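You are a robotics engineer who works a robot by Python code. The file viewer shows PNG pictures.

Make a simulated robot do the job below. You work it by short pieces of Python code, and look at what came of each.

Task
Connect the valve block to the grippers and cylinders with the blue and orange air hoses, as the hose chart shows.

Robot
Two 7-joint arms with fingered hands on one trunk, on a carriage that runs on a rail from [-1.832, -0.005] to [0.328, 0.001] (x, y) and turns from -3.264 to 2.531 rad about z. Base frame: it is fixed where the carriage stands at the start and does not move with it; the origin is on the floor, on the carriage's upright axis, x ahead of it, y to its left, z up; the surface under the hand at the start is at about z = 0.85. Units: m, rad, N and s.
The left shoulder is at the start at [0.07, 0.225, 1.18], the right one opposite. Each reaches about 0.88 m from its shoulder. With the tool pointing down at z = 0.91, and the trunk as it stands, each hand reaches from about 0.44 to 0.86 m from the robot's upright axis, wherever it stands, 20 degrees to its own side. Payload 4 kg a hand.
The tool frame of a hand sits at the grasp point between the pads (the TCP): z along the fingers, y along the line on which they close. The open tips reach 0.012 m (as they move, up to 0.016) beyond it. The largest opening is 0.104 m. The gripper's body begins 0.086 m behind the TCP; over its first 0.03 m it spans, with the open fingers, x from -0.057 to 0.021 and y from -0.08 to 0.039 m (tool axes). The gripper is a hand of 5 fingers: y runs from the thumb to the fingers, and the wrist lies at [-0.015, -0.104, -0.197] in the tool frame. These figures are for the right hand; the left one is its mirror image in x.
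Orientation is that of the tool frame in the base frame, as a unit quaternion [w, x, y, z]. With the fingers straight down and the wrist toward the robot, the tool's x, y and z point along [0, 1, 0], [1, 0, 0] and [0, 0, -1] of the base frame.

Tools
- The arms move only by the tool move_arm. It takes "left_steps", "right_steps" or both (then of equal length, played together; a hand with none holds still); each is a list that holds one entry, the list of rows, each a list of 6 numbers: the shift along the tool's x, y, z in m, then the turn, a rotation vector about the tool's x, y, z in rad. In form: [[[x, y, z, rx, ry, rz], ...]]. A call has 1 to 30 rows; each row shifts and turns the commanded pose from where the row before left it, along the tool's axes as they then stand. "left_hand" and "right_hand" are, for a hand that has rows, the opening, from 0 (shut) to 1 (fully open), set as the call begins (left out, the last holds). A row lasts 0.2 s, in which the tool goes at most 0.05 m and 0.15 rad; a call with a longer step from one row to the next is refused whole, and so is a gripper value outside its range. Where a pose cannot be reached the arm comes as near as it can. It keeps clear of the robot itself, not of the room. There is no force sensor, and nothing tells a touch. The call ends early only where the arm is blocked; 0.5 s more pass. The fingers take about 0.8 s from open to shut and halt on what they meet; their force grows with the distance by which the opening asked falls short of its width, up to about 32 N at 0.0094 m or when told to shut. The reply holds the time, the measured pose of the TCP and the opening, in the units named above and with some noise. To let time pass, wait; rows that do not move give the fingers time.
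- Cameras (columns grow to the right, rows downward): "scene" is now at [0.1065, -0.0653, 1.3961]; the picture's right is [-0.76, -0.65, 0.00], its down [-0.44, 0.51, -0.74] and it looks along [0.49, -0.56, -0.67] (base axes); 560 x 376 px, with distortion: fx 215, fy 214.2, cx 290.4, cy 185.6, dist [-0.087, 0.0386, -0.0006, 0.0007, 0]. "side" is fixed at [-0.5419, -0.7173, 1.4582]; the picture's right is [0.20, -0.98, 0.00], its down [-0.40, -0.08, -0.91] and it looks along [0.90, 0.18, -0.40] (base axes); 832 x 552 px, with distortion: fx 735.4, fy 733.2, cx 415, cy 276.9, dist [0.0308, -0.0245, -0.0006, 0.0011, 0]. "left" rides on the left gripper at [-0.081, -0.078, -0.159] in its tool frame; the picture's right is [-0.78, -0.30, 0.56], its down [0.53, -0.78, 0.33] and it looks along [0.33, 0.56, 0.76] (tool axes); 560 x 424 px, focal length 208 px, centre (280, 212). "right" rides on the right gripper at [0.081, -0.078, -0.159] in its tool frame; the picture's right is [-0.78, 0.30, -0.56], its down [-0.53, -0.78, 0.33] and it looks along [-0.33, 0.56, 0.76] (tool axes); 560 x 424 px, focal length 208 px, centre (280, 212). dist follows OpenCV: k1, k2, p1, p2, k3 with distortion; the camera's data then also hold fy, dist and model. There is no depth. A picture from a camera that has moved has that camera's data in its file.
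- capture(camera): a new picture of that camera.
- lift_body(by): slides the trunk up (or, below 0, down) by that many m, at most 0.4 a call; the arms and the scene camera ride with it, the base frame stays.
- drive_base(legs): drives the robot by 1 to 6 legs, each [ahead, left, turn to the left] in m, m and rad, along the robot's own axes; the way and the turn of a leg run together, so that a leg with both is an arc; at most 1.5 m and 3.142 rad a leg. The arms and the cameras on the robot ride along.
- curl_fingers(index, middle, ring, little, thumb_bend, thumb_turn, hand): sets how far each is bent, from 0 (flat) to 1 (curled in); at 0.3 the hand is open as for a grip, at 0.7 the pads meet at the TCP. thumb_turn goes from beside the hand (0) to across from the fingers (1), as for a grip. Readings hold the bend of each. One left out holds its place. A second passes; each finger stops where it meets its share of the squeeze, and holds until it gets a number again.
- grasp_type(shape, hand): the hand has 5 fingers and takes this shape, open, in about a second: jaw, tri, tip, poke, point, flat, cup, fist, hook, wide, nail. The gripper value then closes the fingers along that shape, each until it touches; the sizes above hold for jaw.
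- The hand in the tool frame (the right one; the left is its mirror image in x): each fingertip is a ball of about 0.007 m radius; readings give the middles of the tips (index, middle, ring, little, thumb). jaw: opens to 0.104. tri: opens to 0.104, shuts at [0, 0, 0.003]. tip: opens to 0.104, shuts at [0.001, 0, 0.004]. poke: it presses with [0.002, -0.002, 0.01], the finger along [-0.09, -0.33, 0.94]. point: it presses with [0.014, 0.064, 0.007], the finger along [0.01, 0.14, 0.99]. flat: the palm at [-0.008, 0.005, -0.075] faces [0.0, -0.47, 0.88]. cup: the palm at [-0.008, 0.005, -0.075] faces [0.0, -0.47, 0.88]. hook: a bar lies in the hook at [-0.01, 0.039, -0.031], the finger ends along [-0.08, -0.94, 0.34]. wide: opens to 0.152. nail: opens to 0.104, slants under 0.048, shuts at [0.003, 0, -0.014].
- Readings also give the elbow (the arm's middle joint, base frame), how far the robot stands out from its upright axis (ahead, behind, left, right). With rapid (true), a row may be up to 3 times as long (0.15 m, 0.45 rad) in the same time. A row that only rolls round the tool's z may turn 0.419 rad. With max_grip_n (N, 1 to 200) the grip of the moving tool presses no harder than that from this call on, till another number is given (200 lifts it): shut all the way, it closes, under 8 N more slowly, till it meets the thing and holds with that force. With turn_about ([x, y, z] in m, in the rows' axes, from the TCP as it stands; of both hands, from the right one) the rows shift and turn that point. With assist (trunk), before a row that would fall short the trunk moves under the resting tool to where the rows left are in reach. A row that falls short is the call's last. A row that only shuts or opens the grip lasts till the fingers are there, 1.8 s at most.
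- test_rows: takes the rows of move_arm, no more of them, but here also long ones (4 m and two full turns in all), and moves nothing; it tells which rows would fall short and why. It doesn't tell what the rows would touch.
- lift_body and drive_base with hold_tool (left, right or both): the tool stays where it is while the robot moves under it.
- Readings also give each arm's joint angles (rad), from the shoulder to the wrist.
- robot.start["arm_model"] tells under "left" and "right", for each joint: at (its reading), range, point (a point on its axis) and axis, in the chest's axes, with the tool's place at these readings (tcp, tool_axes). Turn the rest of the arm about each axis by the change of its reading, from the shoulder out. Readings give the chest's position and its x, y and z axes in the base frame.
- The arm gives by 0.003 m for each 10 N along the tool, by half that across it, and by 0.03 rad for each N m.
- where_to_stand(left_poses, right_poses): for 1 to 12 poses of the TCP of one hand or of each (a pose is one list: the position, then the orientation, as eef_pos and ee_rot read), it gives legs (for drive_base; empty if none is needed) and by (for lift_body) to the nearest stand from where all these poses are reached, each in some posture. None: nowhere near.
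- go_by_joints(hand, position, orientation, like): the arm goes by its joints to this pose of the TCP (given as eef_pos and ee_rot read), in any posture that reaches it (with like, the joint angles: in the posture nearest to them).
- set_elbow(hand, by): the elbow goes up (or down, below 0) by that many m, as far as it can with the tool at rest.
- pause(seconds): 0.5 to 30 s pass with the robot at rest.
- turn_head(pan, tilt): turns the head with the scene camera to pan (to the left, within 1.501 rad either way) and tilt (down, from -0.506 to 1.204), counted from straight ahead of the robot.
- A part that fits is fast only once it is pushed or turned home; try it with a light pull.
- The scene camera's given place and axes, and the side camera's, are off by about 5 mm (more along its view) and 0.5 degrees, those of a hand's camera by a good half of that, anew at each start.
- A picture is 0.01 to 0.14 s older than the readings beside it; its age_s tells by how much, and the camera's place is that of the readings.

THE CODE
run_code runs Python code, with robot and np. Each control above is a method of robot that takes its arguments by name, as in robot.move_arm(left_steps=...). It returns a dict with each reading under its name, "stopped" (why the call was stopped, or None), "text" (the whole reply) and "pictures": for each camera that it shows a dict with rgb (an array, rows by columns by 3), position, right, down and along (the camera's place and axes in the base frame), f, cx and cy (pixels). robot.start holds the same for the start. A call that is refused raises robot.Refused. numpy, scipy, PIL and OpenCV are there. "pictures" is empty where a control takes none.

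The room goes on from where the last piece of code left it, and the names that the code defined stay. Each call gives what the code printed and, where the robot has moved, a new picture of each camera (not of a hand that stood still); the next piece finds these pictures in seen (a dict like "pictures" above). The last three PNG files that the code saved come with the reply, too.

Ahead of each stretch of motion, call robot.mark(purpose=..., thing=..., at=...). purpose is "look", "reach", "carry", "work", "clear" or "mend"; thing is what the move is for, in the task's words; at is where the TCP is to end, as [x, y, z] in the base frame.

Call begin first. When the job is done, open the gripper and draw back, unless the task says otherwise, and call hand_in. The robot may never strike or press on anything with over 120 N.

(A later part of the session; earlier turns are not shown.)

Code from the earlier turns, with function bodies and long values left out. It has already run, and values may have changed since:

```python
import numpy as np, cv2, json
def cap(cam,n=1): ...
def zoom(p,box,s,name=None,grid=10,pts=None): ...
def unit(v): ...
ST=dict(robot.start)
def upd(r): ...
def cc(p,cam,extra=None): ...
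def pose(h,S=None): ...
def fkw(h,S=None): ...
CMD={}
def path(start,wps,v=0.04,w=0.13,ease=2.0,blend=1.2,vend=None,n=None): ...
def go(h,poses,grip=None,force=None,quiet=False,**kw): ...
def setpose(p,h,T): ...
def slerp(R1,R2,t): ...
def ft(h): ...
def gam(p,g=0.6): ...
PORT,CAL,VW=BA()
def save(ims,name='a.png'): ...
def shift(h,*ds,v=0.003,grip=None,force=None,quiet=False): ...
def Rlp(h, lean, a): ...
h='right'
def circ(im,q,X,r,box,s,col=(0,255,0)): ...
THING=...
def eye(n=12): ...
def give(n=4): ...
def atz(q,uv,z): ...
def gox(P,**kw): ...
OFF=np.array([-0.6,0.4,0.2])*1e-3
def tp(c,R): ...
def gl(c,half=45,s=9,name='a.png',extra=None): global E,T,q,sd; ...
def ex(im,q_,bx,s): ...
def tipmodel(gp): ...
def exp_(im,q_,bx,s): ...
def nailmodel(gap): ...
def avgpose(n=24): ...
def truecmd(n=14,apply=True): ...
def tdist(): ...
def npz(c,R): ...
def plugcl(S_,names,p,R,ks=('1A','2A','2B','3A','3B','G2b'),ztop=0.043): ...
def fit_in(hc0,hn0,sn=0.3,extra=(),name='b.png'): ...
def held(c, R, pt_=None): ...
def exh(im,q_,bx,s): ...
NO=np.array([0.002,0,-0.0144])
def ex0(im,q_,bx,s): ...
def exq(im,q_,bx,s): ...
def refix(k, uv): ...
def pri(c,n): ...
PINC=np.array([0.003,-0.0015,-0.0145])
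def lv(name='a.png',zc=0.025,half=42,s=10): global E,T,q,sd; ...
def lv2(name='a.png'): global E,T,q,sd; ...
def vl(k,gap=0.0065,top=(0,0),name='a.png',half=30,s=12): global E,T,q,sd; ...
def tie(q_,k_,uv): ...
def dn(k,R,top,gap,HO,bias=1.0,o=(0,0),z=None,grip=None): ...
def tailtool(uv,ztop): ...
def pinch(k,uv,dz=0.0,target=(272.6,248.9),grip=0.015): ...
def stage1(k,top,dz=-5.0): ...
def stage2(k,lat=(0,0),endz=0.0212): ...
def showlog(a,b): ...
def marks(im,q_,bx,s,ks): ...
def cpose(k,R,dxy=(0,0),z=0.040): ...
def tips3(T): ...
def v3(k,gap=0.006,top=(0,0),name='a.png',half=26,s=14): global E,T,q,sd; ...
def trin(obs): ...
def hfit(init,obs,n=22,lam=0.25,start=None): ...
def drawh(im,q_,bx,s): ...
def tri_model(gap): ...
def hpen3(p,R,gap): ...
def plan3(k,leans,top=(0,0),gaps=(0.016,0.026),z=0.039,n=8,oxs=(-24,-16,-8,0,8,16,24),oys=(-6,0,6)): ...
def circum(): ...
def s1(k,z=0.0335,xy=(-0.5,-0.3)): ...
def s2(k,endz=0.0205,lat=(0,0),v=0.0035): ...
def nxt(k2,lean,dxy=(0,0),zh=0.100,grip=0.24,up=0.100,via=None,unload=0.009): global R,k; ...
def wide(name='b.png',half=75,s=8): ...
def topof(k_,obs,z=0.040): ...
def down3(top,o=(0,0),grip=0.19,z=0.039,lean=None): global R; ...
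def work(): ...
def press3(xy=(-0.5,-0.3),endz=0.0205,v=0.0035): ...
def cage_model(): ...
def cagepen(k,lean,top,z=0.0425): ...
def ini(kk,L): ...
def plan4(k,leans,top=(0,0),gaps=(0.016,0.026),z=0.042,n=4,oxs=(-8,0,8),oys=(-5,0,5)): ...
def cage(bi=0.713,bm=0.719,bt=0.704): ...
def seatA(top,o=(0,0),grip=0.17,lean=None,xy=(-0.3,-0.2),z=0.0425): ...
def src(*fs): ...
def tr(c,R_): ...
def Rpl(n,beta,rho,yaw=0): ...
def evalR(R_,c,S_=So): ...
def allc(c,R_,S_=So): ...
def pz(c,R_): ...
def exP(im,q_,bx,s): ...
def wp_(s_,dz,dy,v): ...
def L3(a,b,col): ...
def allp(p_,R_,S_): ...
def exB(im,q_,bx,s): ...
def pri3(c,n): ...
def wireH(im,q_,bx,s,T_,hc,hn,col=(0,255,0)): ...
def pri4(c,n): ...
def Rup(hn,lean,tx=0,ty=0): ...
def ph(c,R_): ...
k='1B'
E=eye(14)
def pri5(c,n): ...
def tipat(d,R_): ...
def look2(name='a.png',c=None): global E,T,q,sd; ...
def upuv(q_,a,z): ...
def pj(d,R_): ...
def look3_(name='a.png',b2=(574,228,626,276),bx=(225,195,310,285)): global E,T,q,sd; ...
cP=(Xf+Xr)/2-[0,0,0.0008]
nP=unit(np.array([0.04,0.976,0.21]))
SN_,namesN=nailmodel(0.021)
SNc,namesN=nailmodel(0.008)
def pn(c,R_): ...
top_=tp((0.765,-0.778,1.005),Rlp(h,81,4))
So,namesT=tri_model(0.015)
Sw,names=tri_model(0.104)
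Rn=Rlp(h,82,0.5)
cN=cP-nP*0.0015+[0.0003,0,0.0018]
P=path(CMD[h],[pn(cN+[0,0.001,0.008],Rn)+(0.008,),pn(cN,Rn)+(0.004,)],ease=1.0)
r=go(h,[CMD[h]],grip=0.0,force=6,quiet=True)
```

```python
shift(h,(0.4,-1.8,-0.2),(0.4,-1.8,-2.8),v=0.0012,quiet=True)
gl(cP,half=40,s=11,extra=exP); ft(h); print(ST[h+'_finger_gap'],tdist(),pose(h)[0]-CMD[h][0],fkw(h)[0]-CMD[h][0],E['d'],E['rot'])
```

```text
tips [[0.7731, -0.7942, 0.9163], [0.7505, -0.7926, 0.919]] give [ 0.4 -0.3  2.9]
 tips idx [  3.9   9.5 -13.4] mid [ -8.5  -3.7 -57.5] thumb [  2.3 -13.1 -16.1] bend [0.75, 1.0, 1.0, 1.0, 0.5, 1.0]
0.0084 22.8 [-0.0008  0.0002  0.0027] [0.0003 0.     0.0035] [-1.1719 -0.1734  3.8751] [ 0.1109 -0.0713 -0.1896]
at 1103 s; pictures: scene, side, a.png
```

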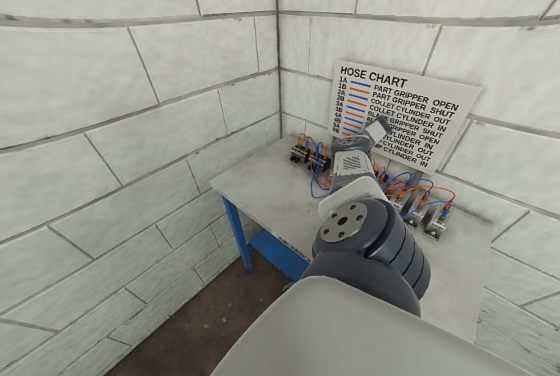

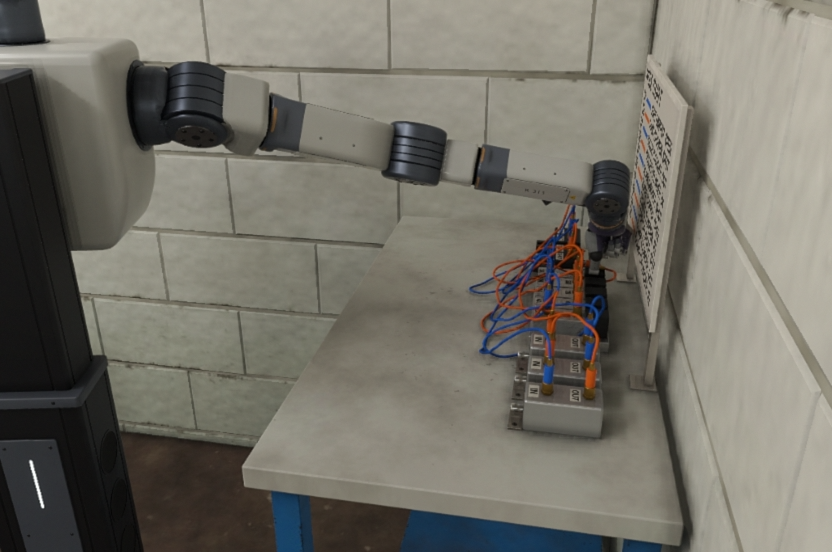

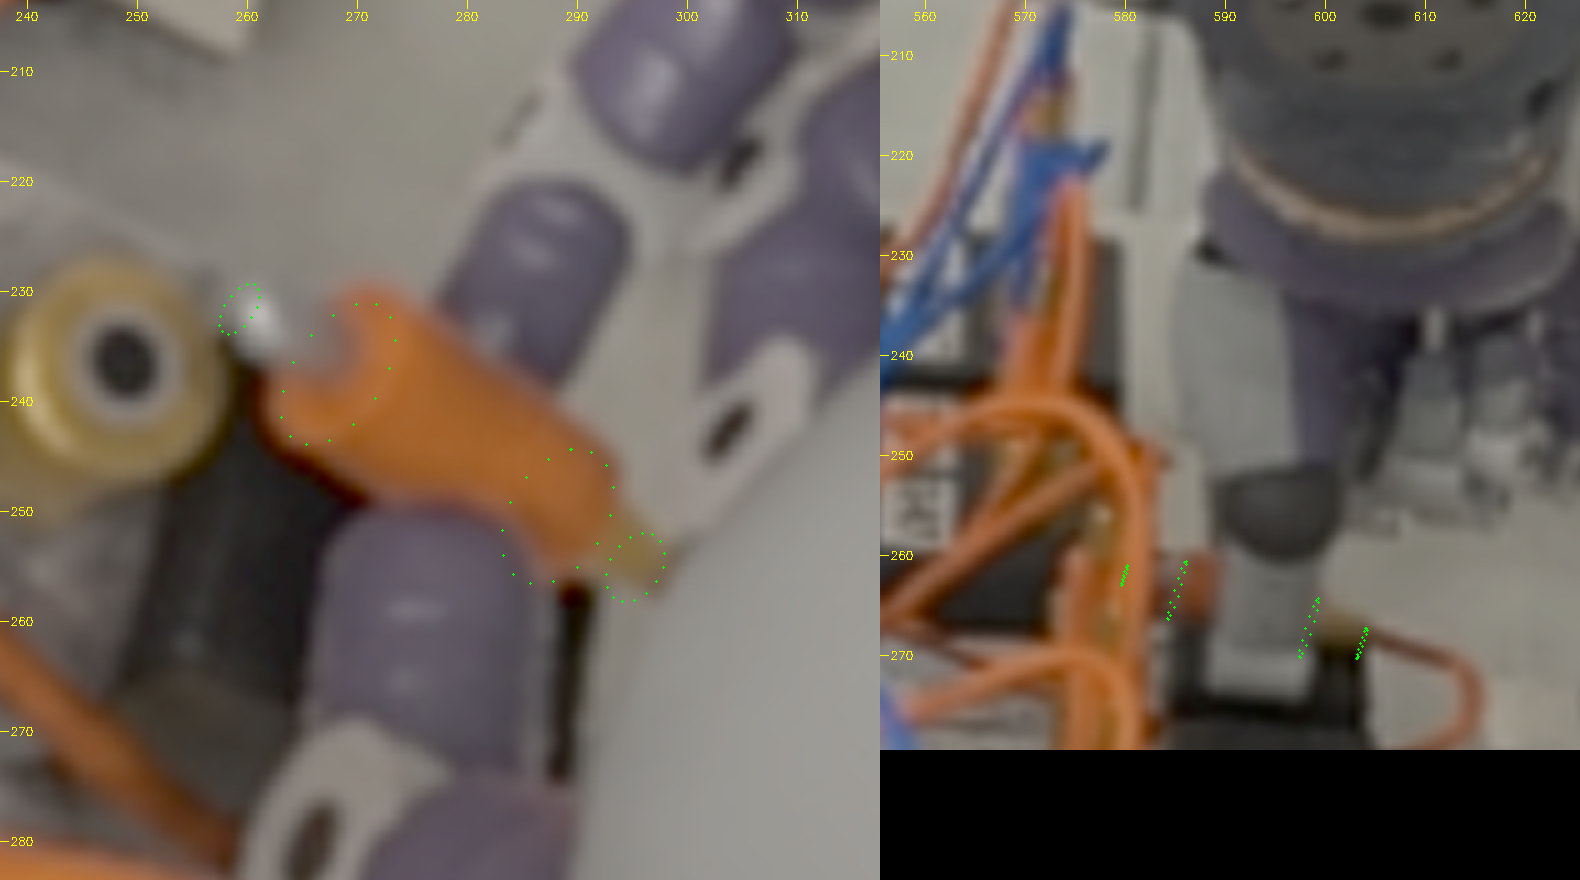

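```python
shift(h,(0.5,0,3.2),(4.5,0.3,3.2),(4.5,0.3,0.3),v=0.002,quiet=True)
gl(cP,half=40,s=11,extra=exP); ft(h); print(ST[h+'_finger_gap'],tdist(),pose(h)[0]-CMD[h][0],fkw(h)[0]-CMD[h][0],E['d'],E['rot'])
```

```text
tips [[0.7776, -0.7939, 0.9153], [0.755, -0.7923, 0.918]] give [ 0.9 -0.8  1.6]
 tips idx [  3.9   9.5 -13.4] mid [ -9.2  -1.8 -58.8] thumb [  2.3 -13.1 -16.1] bend [0.74, 1.0, 1.0, 1.0, 0.5, 1.0]
0.0081 22.8 [ 0.0002 -0.0007  0.001 ] [ 0.0004 -0.0001  0.0026] [-0.2536  0.5378  2.2768] [ 0.1428 -0.0304 -0.1699]
at 1105 s; pictures: scene, right, side, a.png
```

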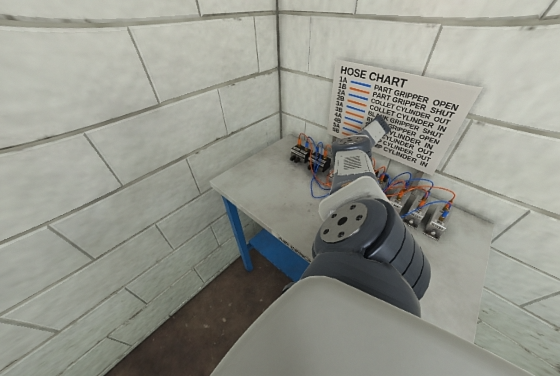

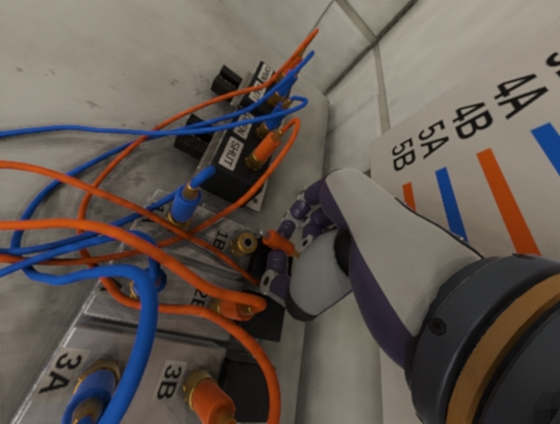

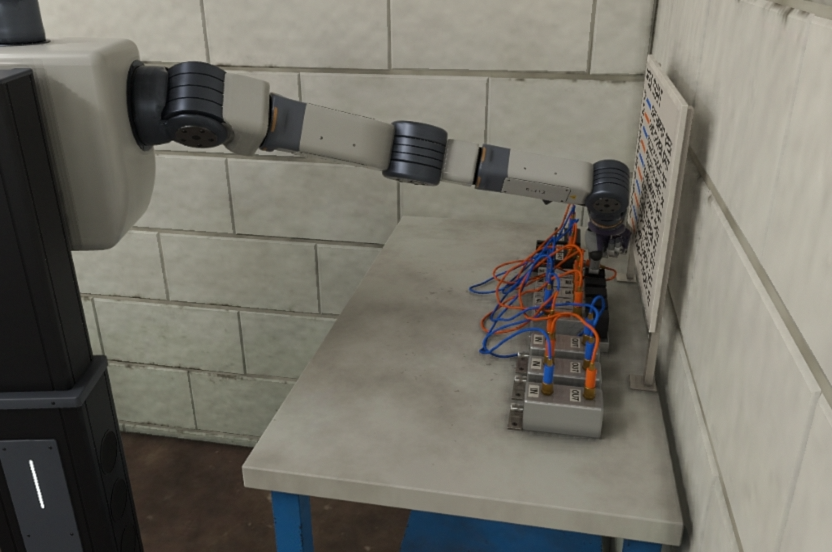

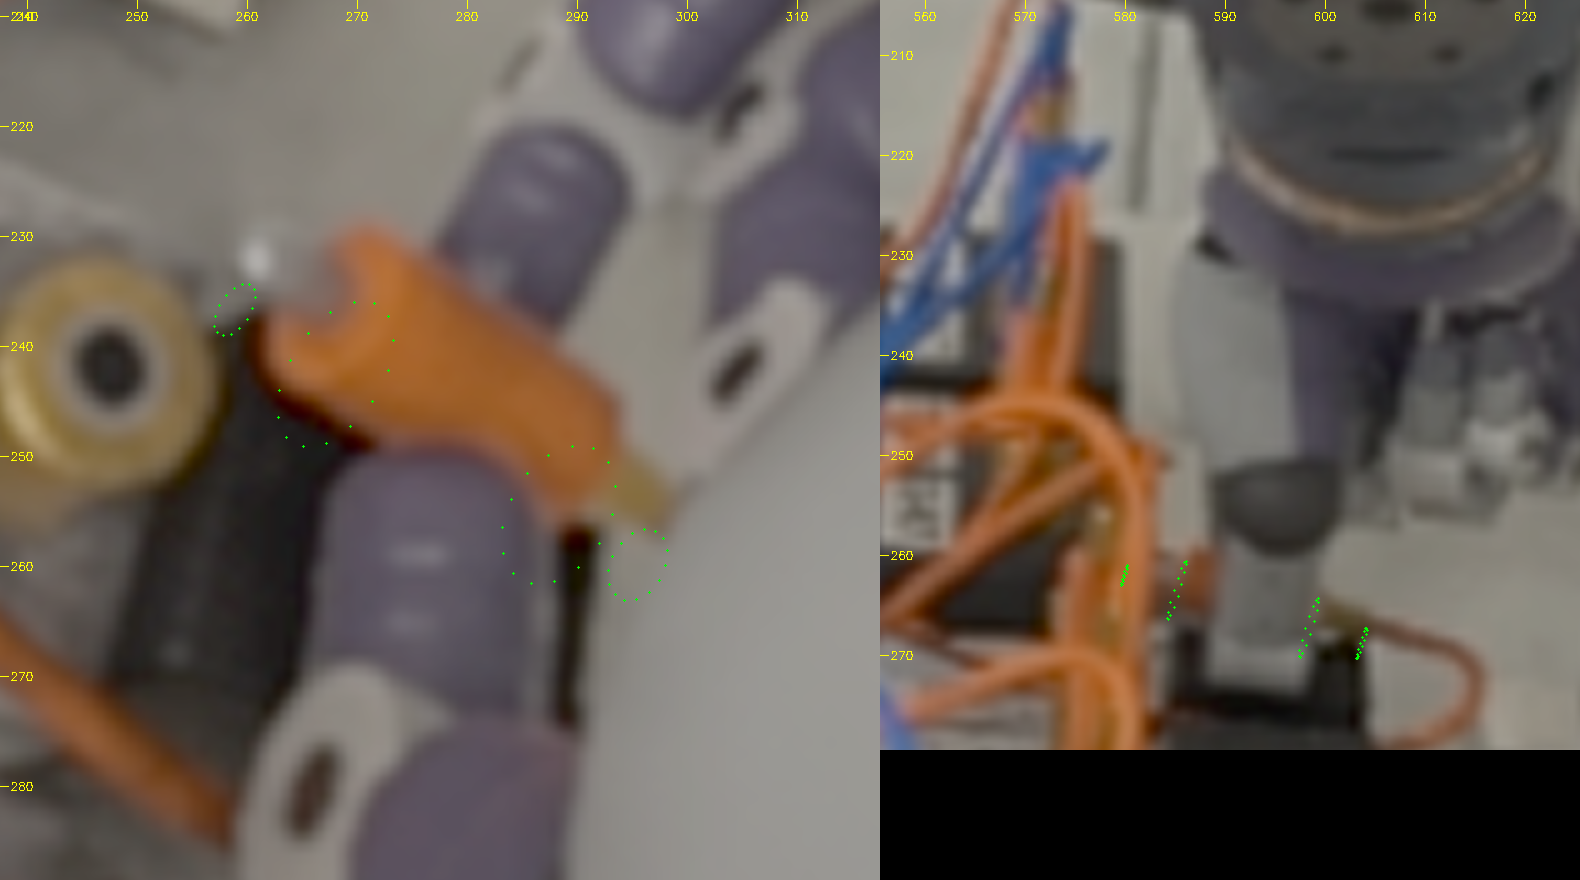

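```python
shift(h,(0,0,3),(0,1,12),v=0.004,quiet=True)
E=eye(16); T=(CMD[h][0]+OFF+give(0)[0]*0.5e-3,CMD[h][1]); q=cc(setpose(E['pc'],h,T),h); sd=cc(cap('side',40),'side',VW['side'])
hc,hn=fit_in((0.004,-0.0015,-0.0145),(0.98,0,-0.19),sn=0.1); ft(h); print(ST[h+'_finger_gap'],tdist())
b2=(574,240,622,280); i2=zoom(gam(sd,.6),b2,22,grid=5); wireH(i2,sd,b2,22,T,hc,hn); save([i2],'a.png')
SNc,namesN=nailmodel(0.013); names=namesN
for L_ in (50,55,60,65):
    print(L_,[[x for x in allp(PORT['1B']+[0,0,0.007]-Rlp(h,L_,a_)@PINC,Rlp(h,L_,a_),SNc) if x[1] not in('plug','ends')][:3] for a_ in (11,-8)])
```

```text
in hand mm [  7.4  -2.1 -17.3] n [ 0.942 -0.14  -0.304] a 107.9 tip [ 28.6  -5.3 -24.1] fat [0.06 0.09] pts 48 6 rms 0.19
   elev -17.9 pinch along -4.8
 tips idx [  3.9   9.5 -13.4] mid [ -9.2  -1.8 -58.8] thumb [  2.3 -13.1 -16.1] bend [0.74, 1.0, 1.0, 1.0, 0.5, 1.0]
0.0076 22.8
50 [[(1.9, '1B', 'thumb'), (10.0, '2B', 'thumb'), (11.6, '2A', 'thumb')], [(1.4, '1B', 'thumb'), (3.9, '2B', 'thumb'), (11.9, 'Vs', 'index')]]
55 [[(1.9, '1B', 'thumb'), (7.4, '2B', 'thumb'), (12.0, '2A', 'thumb')], [(0.7, '2B', 'thumb'), (1.4, '1B', 'thumb'), (12.1, 'Vs', 'index')]]
60 [[(1.9, '1B', 'thumb'), (4.8, '2B', 'thumb'), (10.2, 'G2hose', 'index')], [(-2.4, '2B', 'thumb'), (1.4, '1B', 'thumb'), (12.5, 'Vs', 'index')]]
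65 [[(1.9, '1B', 'thumb'), (2.5, '2B', 'thumb'), (6.7, 'G2hose', 'index')], [(-5.4, '2B', 'thumb'), (1.4, '1B', 'thumb'), (12.9, 'Vs', 'index')]]
at 1106 s; pictures: scene, right, side, b.png, a.png
```

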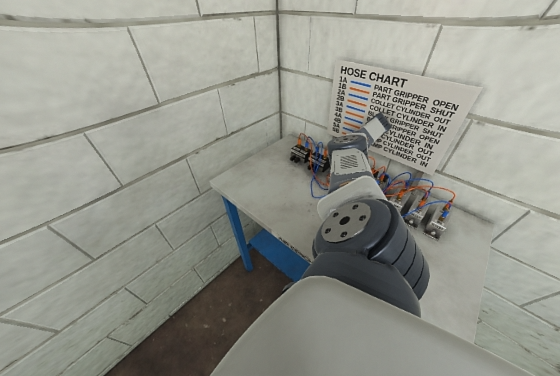

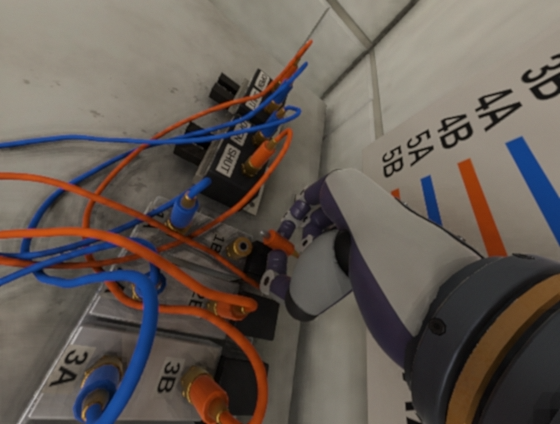

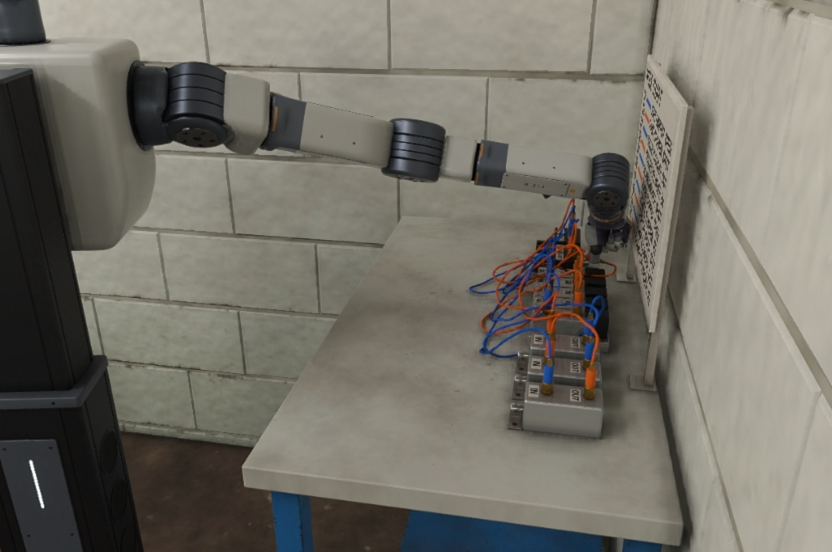

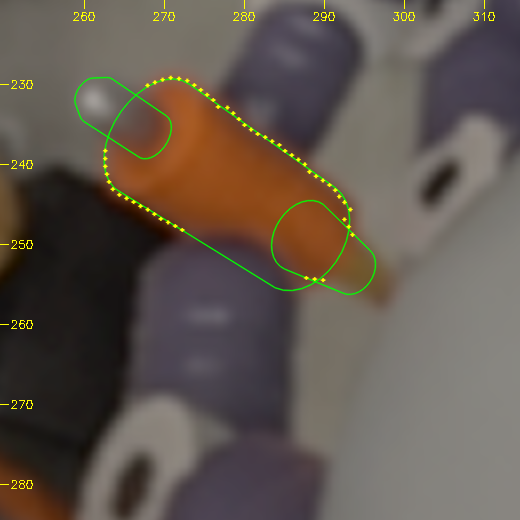

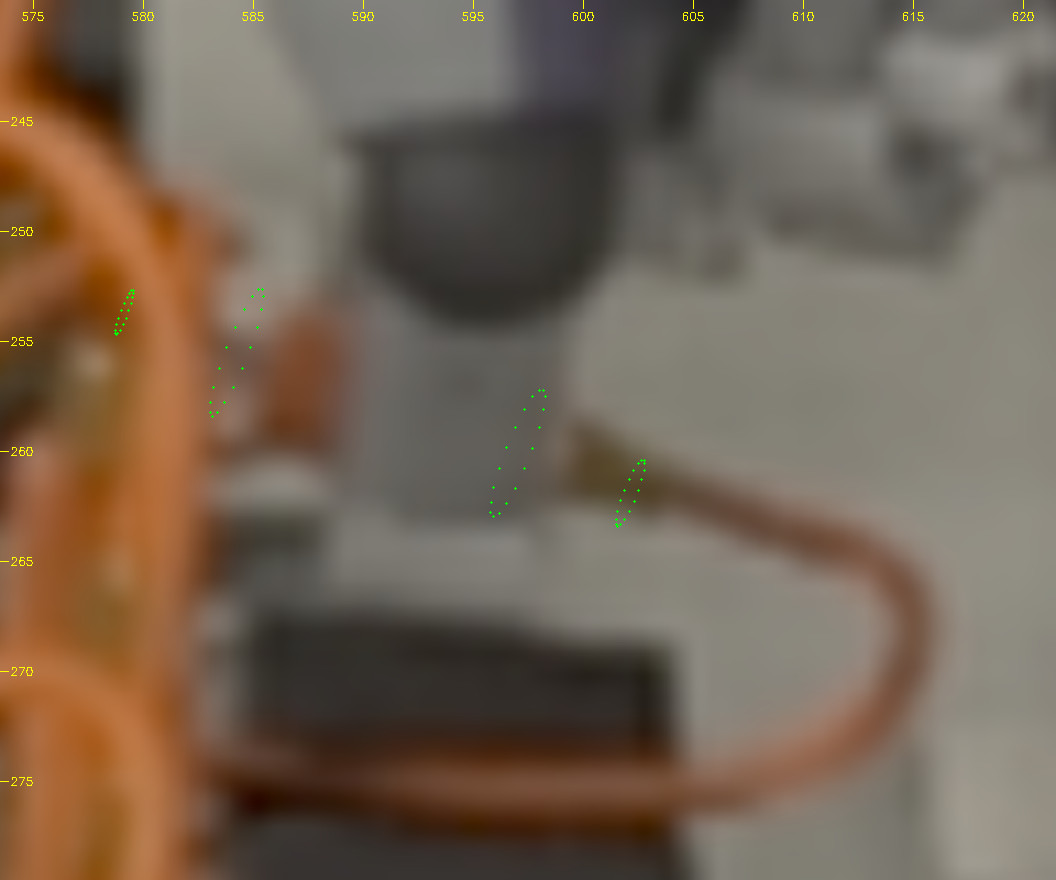

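```python
hc=np.array([0.004,-0.001,-0.0148]); hn=unit(np.array([0.972,-0.09,-0.216]))
Rb=Rlp(h,53,12.5); nb=Rb@hn; print(nb); cB=PORT['1B']+[0,0,0.0059]+unit(np.r_[nb[:2],0])*0.001
P=path(CMD[h],[ph((0.768,-0.785,0.944),slerp(CMD[h][1],Rb,0.45))+(0.008,),ph(cB+[0.001,-0.002,0.014],Rb)+(0.008,),ph(cB+[0,0,0.004],Rb)+(0.005,)],ease=1.3,w=0.08)
print([[x for x in allp(p_+OFF,R_,SNc) if x[1] not in('plug','ends')][0] for p_,R_ in P])
r=gox(P,quiet=True); R=Rb
def look4(name='a.png',b2=(556,238,612,284),bx=(235,205,320,285)):
    global E,q,T,sd
    E=eye(14); T=(CMD[h][0]+OFF+give(0)[0]*0.5e-3,CMD[h][1]); q=cc(setpose(E['pc'],h,T),h); sd=cc(cap('side',40),'side',VW['side'])
    i1=zoom(gam(q,.5),bx,10,grid=10); i2=zoom(gam(sd,.6),b2,18,grid=5); wireH(i1,q,bx,10,T,hc,hn); wireH(i2,sd,b2,18,T,hc,hn); circ(i1,q,PORT['1B'],0.003,bx,10,(255,0,255)); save([i1,i2],name); print(give(0)[0].round(1),ST[h+'_finger_gap'],tdist()); ft(h)
look4()
```

```text
[0.5275 0.8496 0.0005]
[(4.2, 'chart', 'little'), (7.4, 'chart', 'little'), (8.3, '2B', 'thumb'), (7.9, '2B', 'thumb'), (4.9, '2B', 'thumb'), (3.6, '2B', 'thumb'), (5.0, '2B', 'thumb'), (7.1, '2B', 'thumb'), (8.0, '2B', 'thumb'), (6.0, '1B', 'thumb'), (4.7, '1B', 'thumb')]
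[ 0.6 -1.   0.7] 0.0074 23.4
 tips idx [  3.6  10.3 -12.9] mid [ -9.2  -1.8 -58.8] thumb [  3.6 -13.  -14.6] bend [0.74, 1.0, 1.0, 1.0, 0.5, 1.0]
at 1109 s; pictures: scene, right, side, a.png
```

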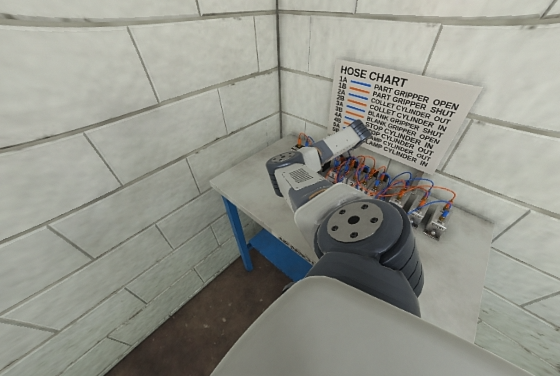

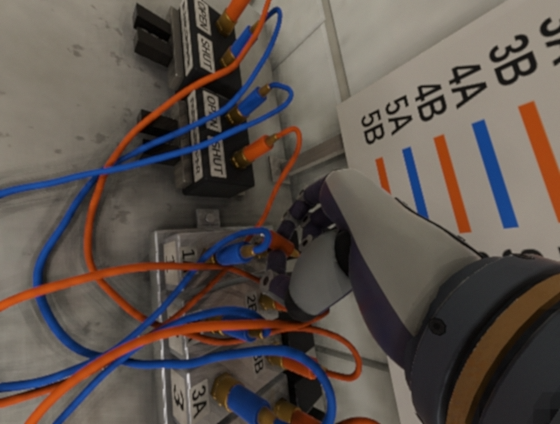

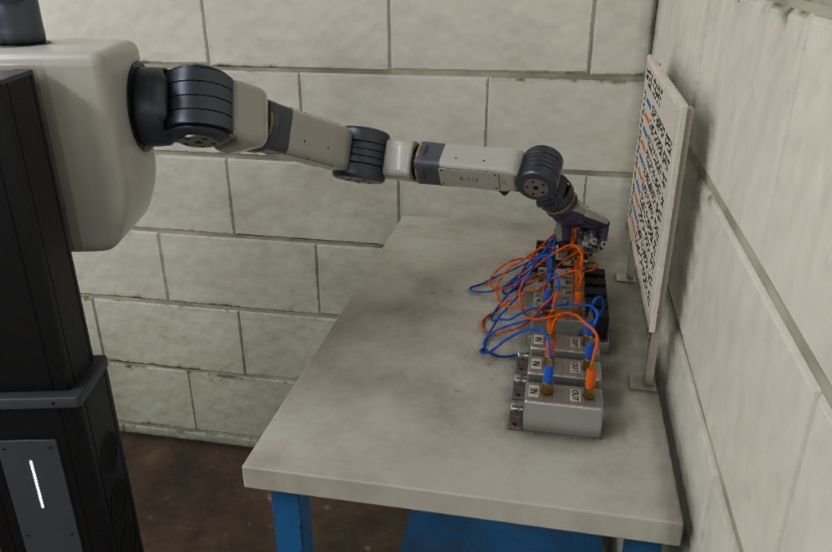

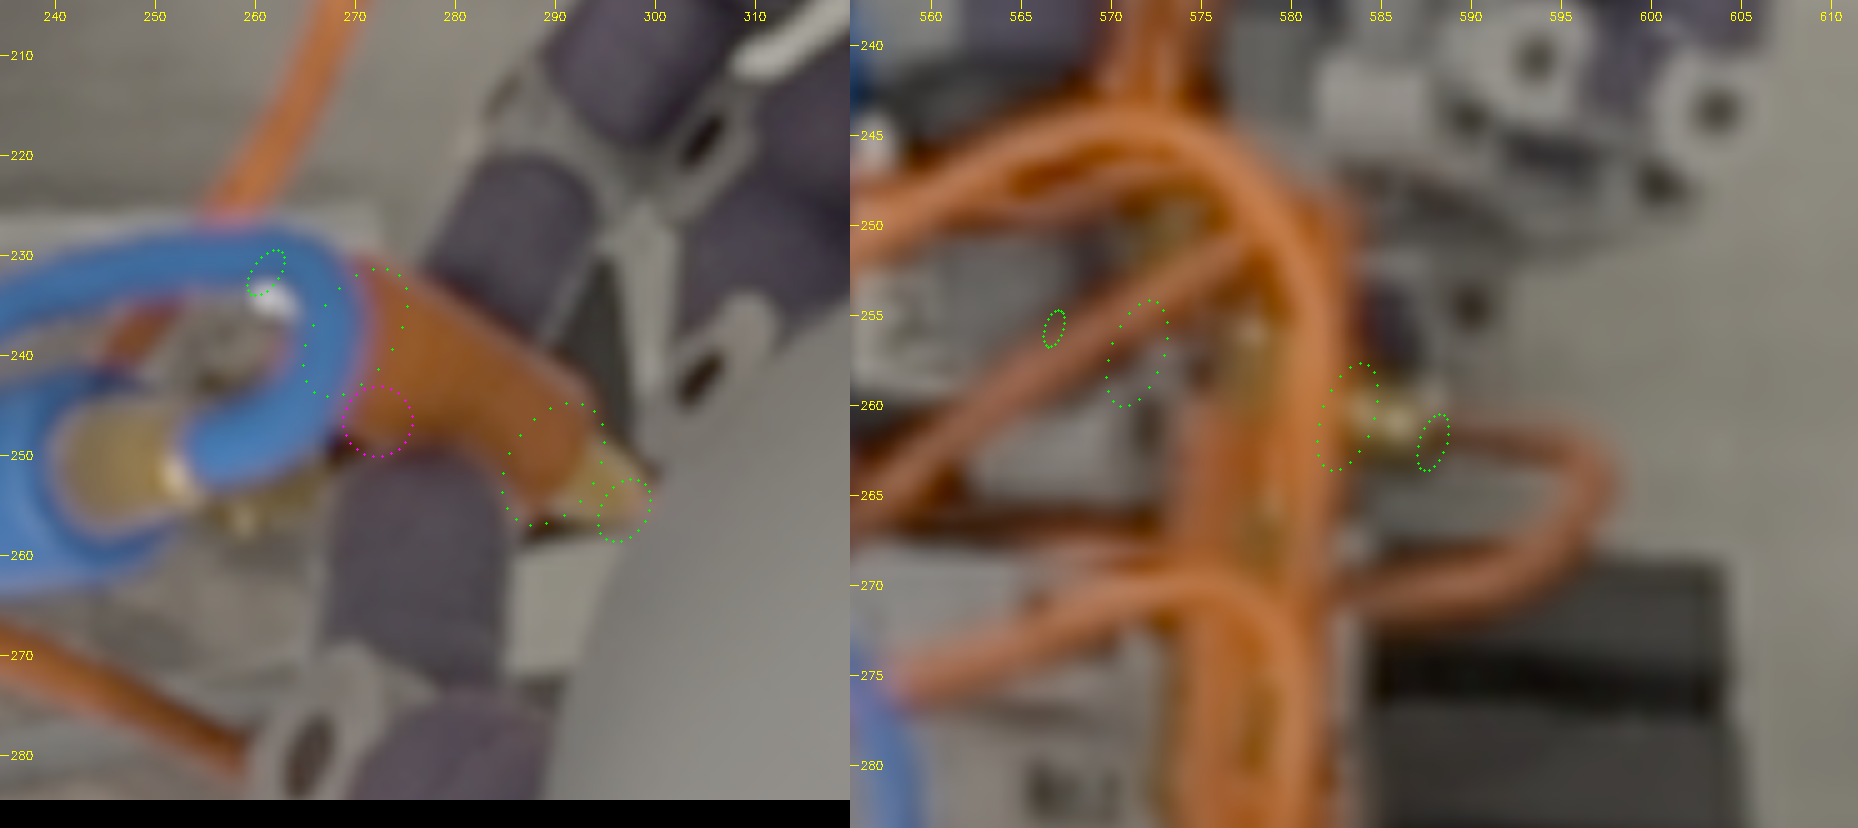

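```python
Rb=Rlp(h,51,12.5)
P=path(CMD[h],[ph(cB+[0,0.0005,-0.0012],Rb)+(0.002,)],ease=1.0,w=0.02)
r=gox(P,quiet=True); R=Rb; g=give(0)[0]; print(g.round(1))
look4('b.png')
```

```text
[ 1.4 -1.3  3.7]
[ 1.4 -1.3  3.7] 0.008 22.8
 tips idx [  4.1   9.8 -13.7] mid [ -9.2  -1.8 -58.8] thumb [  3.6 -13.  -14.6] bend [0.75, 1.0, 1.0, 1.0, 0.5, 1.0]
at 1110 s; pictures: scene, side, b.png
```

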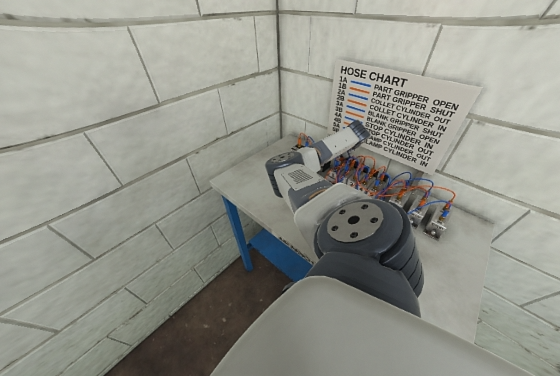

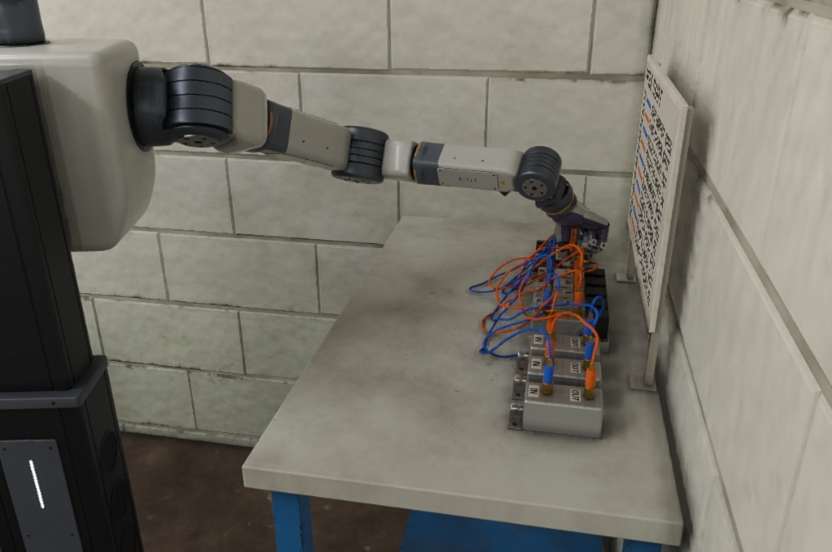

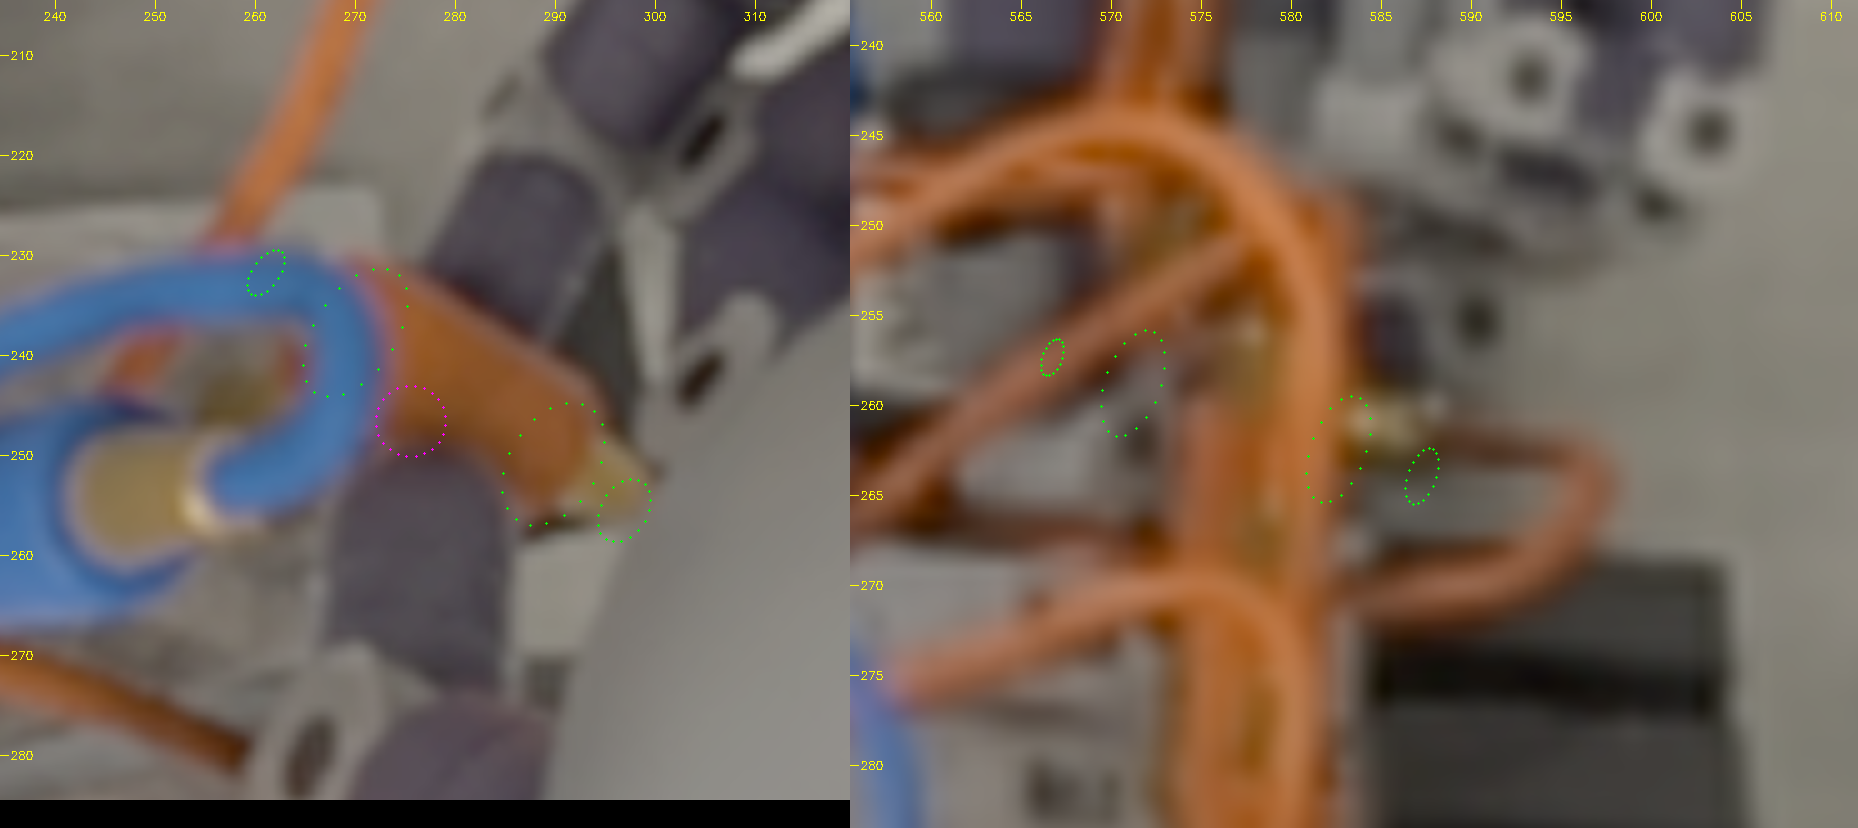

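```python
p,R=CMD[h]; go(h,path(CMD[h],[(p+[0,0,0.0026]-R[:,1]*0.001,R,0.002)],ease=1),quiet=True)
go(h,[CMD[h]],grip=0.13,quiet=True); look4('a.png')
```

```text
[ 1.4 -0.8  0.3] 0.0144 29.6
 tips idx [  3.8  14.6 -12.6] mid [ -8.8  -3.9 -46.6] thumb [  2.3 -14.8 -16. ] bend [0.73, 0.93, 0.95, 0.96, 0.5, 1.0]
at 1112 s; pictures: scene, right, side, a.png
```

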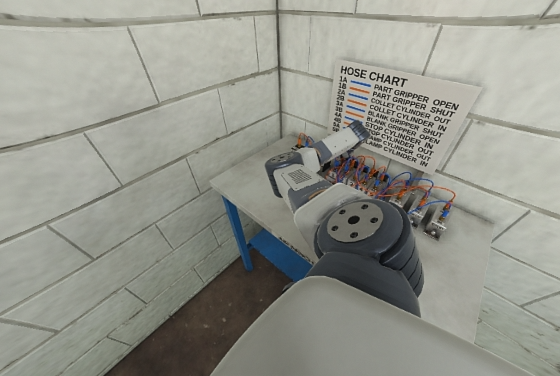

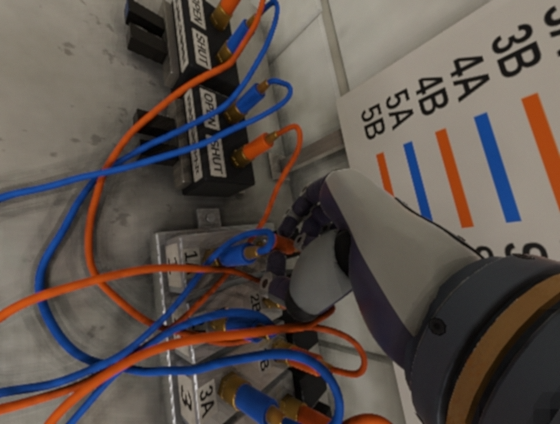

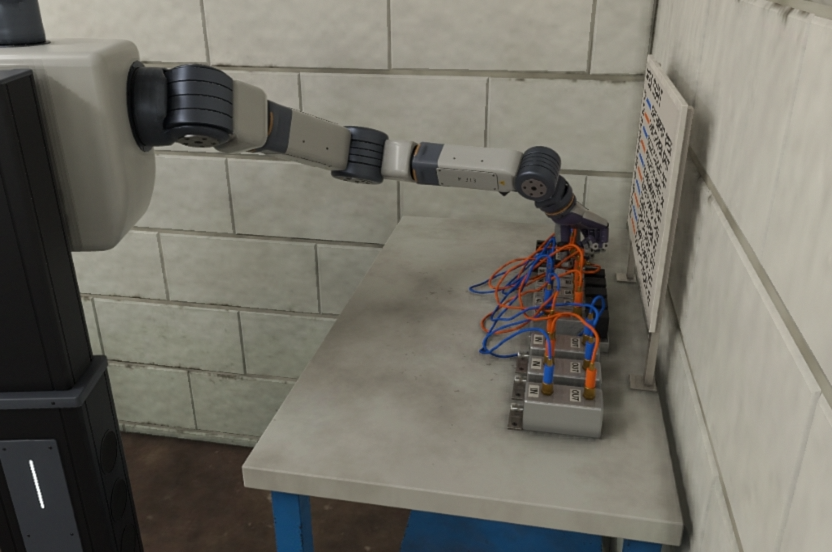

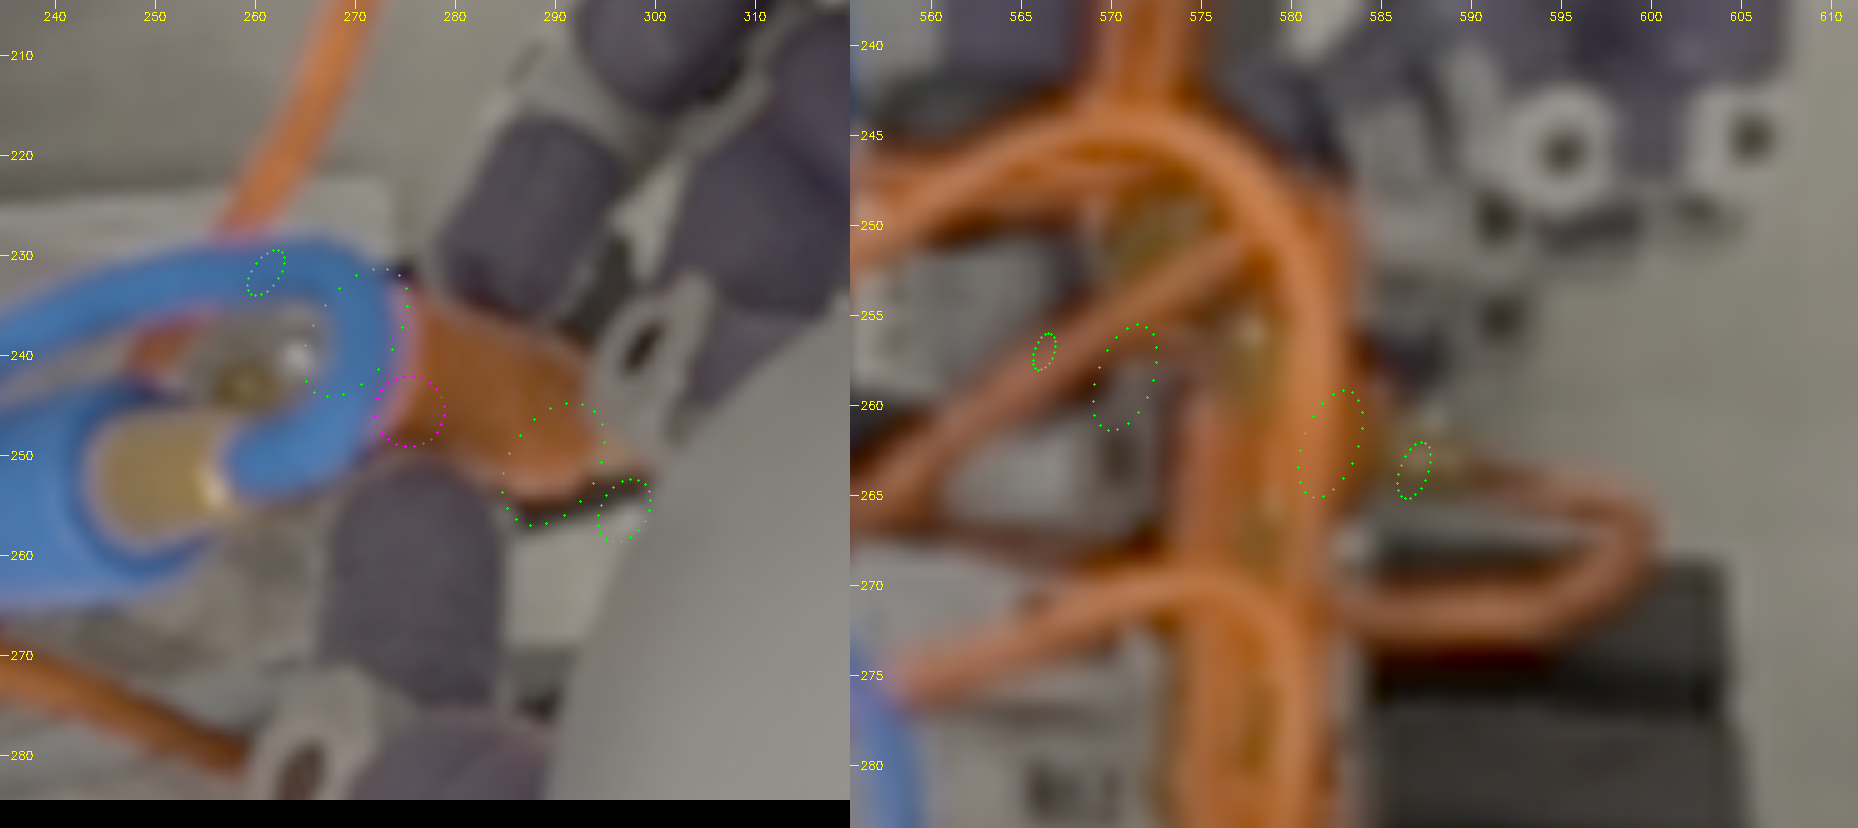

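```python
T=(CMD[h][0]+OFF+give(0)[0]*0.8e-3,CMD[h][1]); q=cc(setpose(E['pc'],h,T),h)
Xt,r1=trin([(q,(296.5,248.3)),(sd,(587,262.7))]); print('tail',((Xt-PORT[k])*1e3).round(1),r1)
for z_ in (0.004,0.006,0.008,0.010):
    Xn=atz(q,(264,240),PORT[k][2]+z_); d=Xn-Xt; print(z_,((Xn-PORT[k])*1e3).round(1),'len',(np.linalg.norm(d)*1e3).round(1),'az',np.degrees(np.arctan2(d[1],d[0])).round(1),'up',np.degrees(np.arcsin(d[2]/np.linalg.norm(d))).round(1))
f_=np.array(ST[h+'_fingertips']); print('nails',((f_[[0,4]]@T[1].T+T[0]-PORT[k])*1e3).round(1))
NP2=np.array([0.003,0,-0.0143])
for dx,dy in ((0,0),(4,0),(4,2),(6,1)):
  for L_ in (56,62,68):
    print(dx,dy,L_,[[x for x in allp(PORT['1B']+[dx*1e-3,dy*1e-3,0.007]-Rlp(h,L_,a_)@NP2,Rlp(h,L_,a_),SNc) if x[1] in('2B','chart','2A')][:1] for a_ in (0,-5,-10,-14)])
```

```text
tail [ -5.6 -18.    7.2] [[-0.7, 0.3], [0.3, -0.3]]
0.004 [ 6.7 15.2  4. ] len 35.6 az 69.6 up -5.2
0.006 [ 6.7 17.   6. ] len 37.1 az 70.6 up -1.8
0.008 [ 6.7 18.8  8. ] len 38.8 az 71.5 up 1.2
0.01 [ 6.7 20.6 10. ] len 40.6 az 72.3 up 4.0
nails [[ 12.5  -9.    5.4]
 [-10.8   8.9   9.1]]
0 0 56 [[(4.2, '2B', 'thumb')], [(1.6, '2B', 'thumb')], [(-0.9, '2B', 'thumb')], [(-2.9, '2B', 'thumb')]]
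0 0 62 [[(0.3, '2B', 'thumb')], [(-2.3, '2B', 'thumb')], [(-4.9, '2B', 'thumb')], [(-6.8, '2B', 'thumb')]]
0 0 68 [[(-3.6, '2B', 'thumb')], [(-6.1, '2B', 'thumb')], [(-8.6, '2B', 'thumb')], [(-10.4, '2B', 'thumb')]]
4 0 56 [[(6.5, '2B', 'thumb')], [(3.9, '2B', 'thumb')], [(1.4, '2B', 'thumb')], [(-0.6, '2B', 'thumb')]]
4 0 62 [[(2.6, '2B', 'thumb')], [(0.1, '2B', 'thumb')], [(-2.3, '2B', 'thumb')], [(-4.2, '2B', 'thumb')]]
4 0 68 [[(-1.0, '2B', 'thumb')], [(-3.4, '2B', 'thumb')], [(-5.6, '2B', 'thumb')], [(-7.2, '2B', 'thumb')]]
4 2 56 [[(8.1, '2B', 'thumb')], [(5.5, '2B', 'thumb')], [(3.0, '2B', 'thumb')], [(1.0, '2B', 'thumb')]]
4 2 62 [[(4.2, '2B', 'thumb')], [(1.6, '2B', 'thumb')], [(-0.9, '2B', 'thumb')], [(-2.8, '2B', 'thumb')]]
4 2 68 [[(0.4, '2B', 'thumb')], [(-2.0, '2B', 'thumb')], [(-4.3, '2B', 'thumb')], [(-6.1, '2B', 'thumb')]]
6 1 56 [[(8.5, '2B', 'thumb')], [(6.0, '2B', 'thumb')], [(3.5, '2B', 'thumb')], [(1.3, '2B', 'thumb')]]
6 1 62 [[(4.7, '2B', 'thumb')], [(2.2, '2B', 'thumb')], [(-0.2, '2B', 'thumb')], [(-2.1, '2B', 'thumb')]]
6 1 68 [[(1.1, '2B', 'thumb')], [(-1.2, '2B', 'thumb')], [(-3.3, '2B', 'thumb')], [(-4.9, '2B', 'thumb')]]
at 1112 s; pictures: none, as the robot has not moved
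```

```python
def pm(d,R_): return (PORT[k]+np.array(d)*1e-3-R_@NP2-OFF-np.array([0.0008,-0.0006,0.0002]),R_)
P=path(CMD[h],[pm((3.5,0,7.3),Rlp(h,59,10))+(0.0015,),pm((4.5,0,7.3),Rlp(h,58,-9))+(0.0015,)],ease=1.2,w=0.06)
print(len(P)); r=gox(P,quiet=True); R=CMD[h][1]; hc=np.array([0.003,0,-0.0135]); hn=unit(np.array([0.98,-0.1,0.155])); look4('a.png')
```

```text
10
[ 1.4 -1.   0.7] 0.014 28.7
 tips idx [  2.7  13.5 -13.2] mid [ -8.8  -3.9 -46.6] thumb [  2.9 -15.1 -15. ] bend [0.73, 0.93, 0.95, 0.96, 0.5, 1.0]
at 1115 s; pictures: scene, right, side, a.png
```

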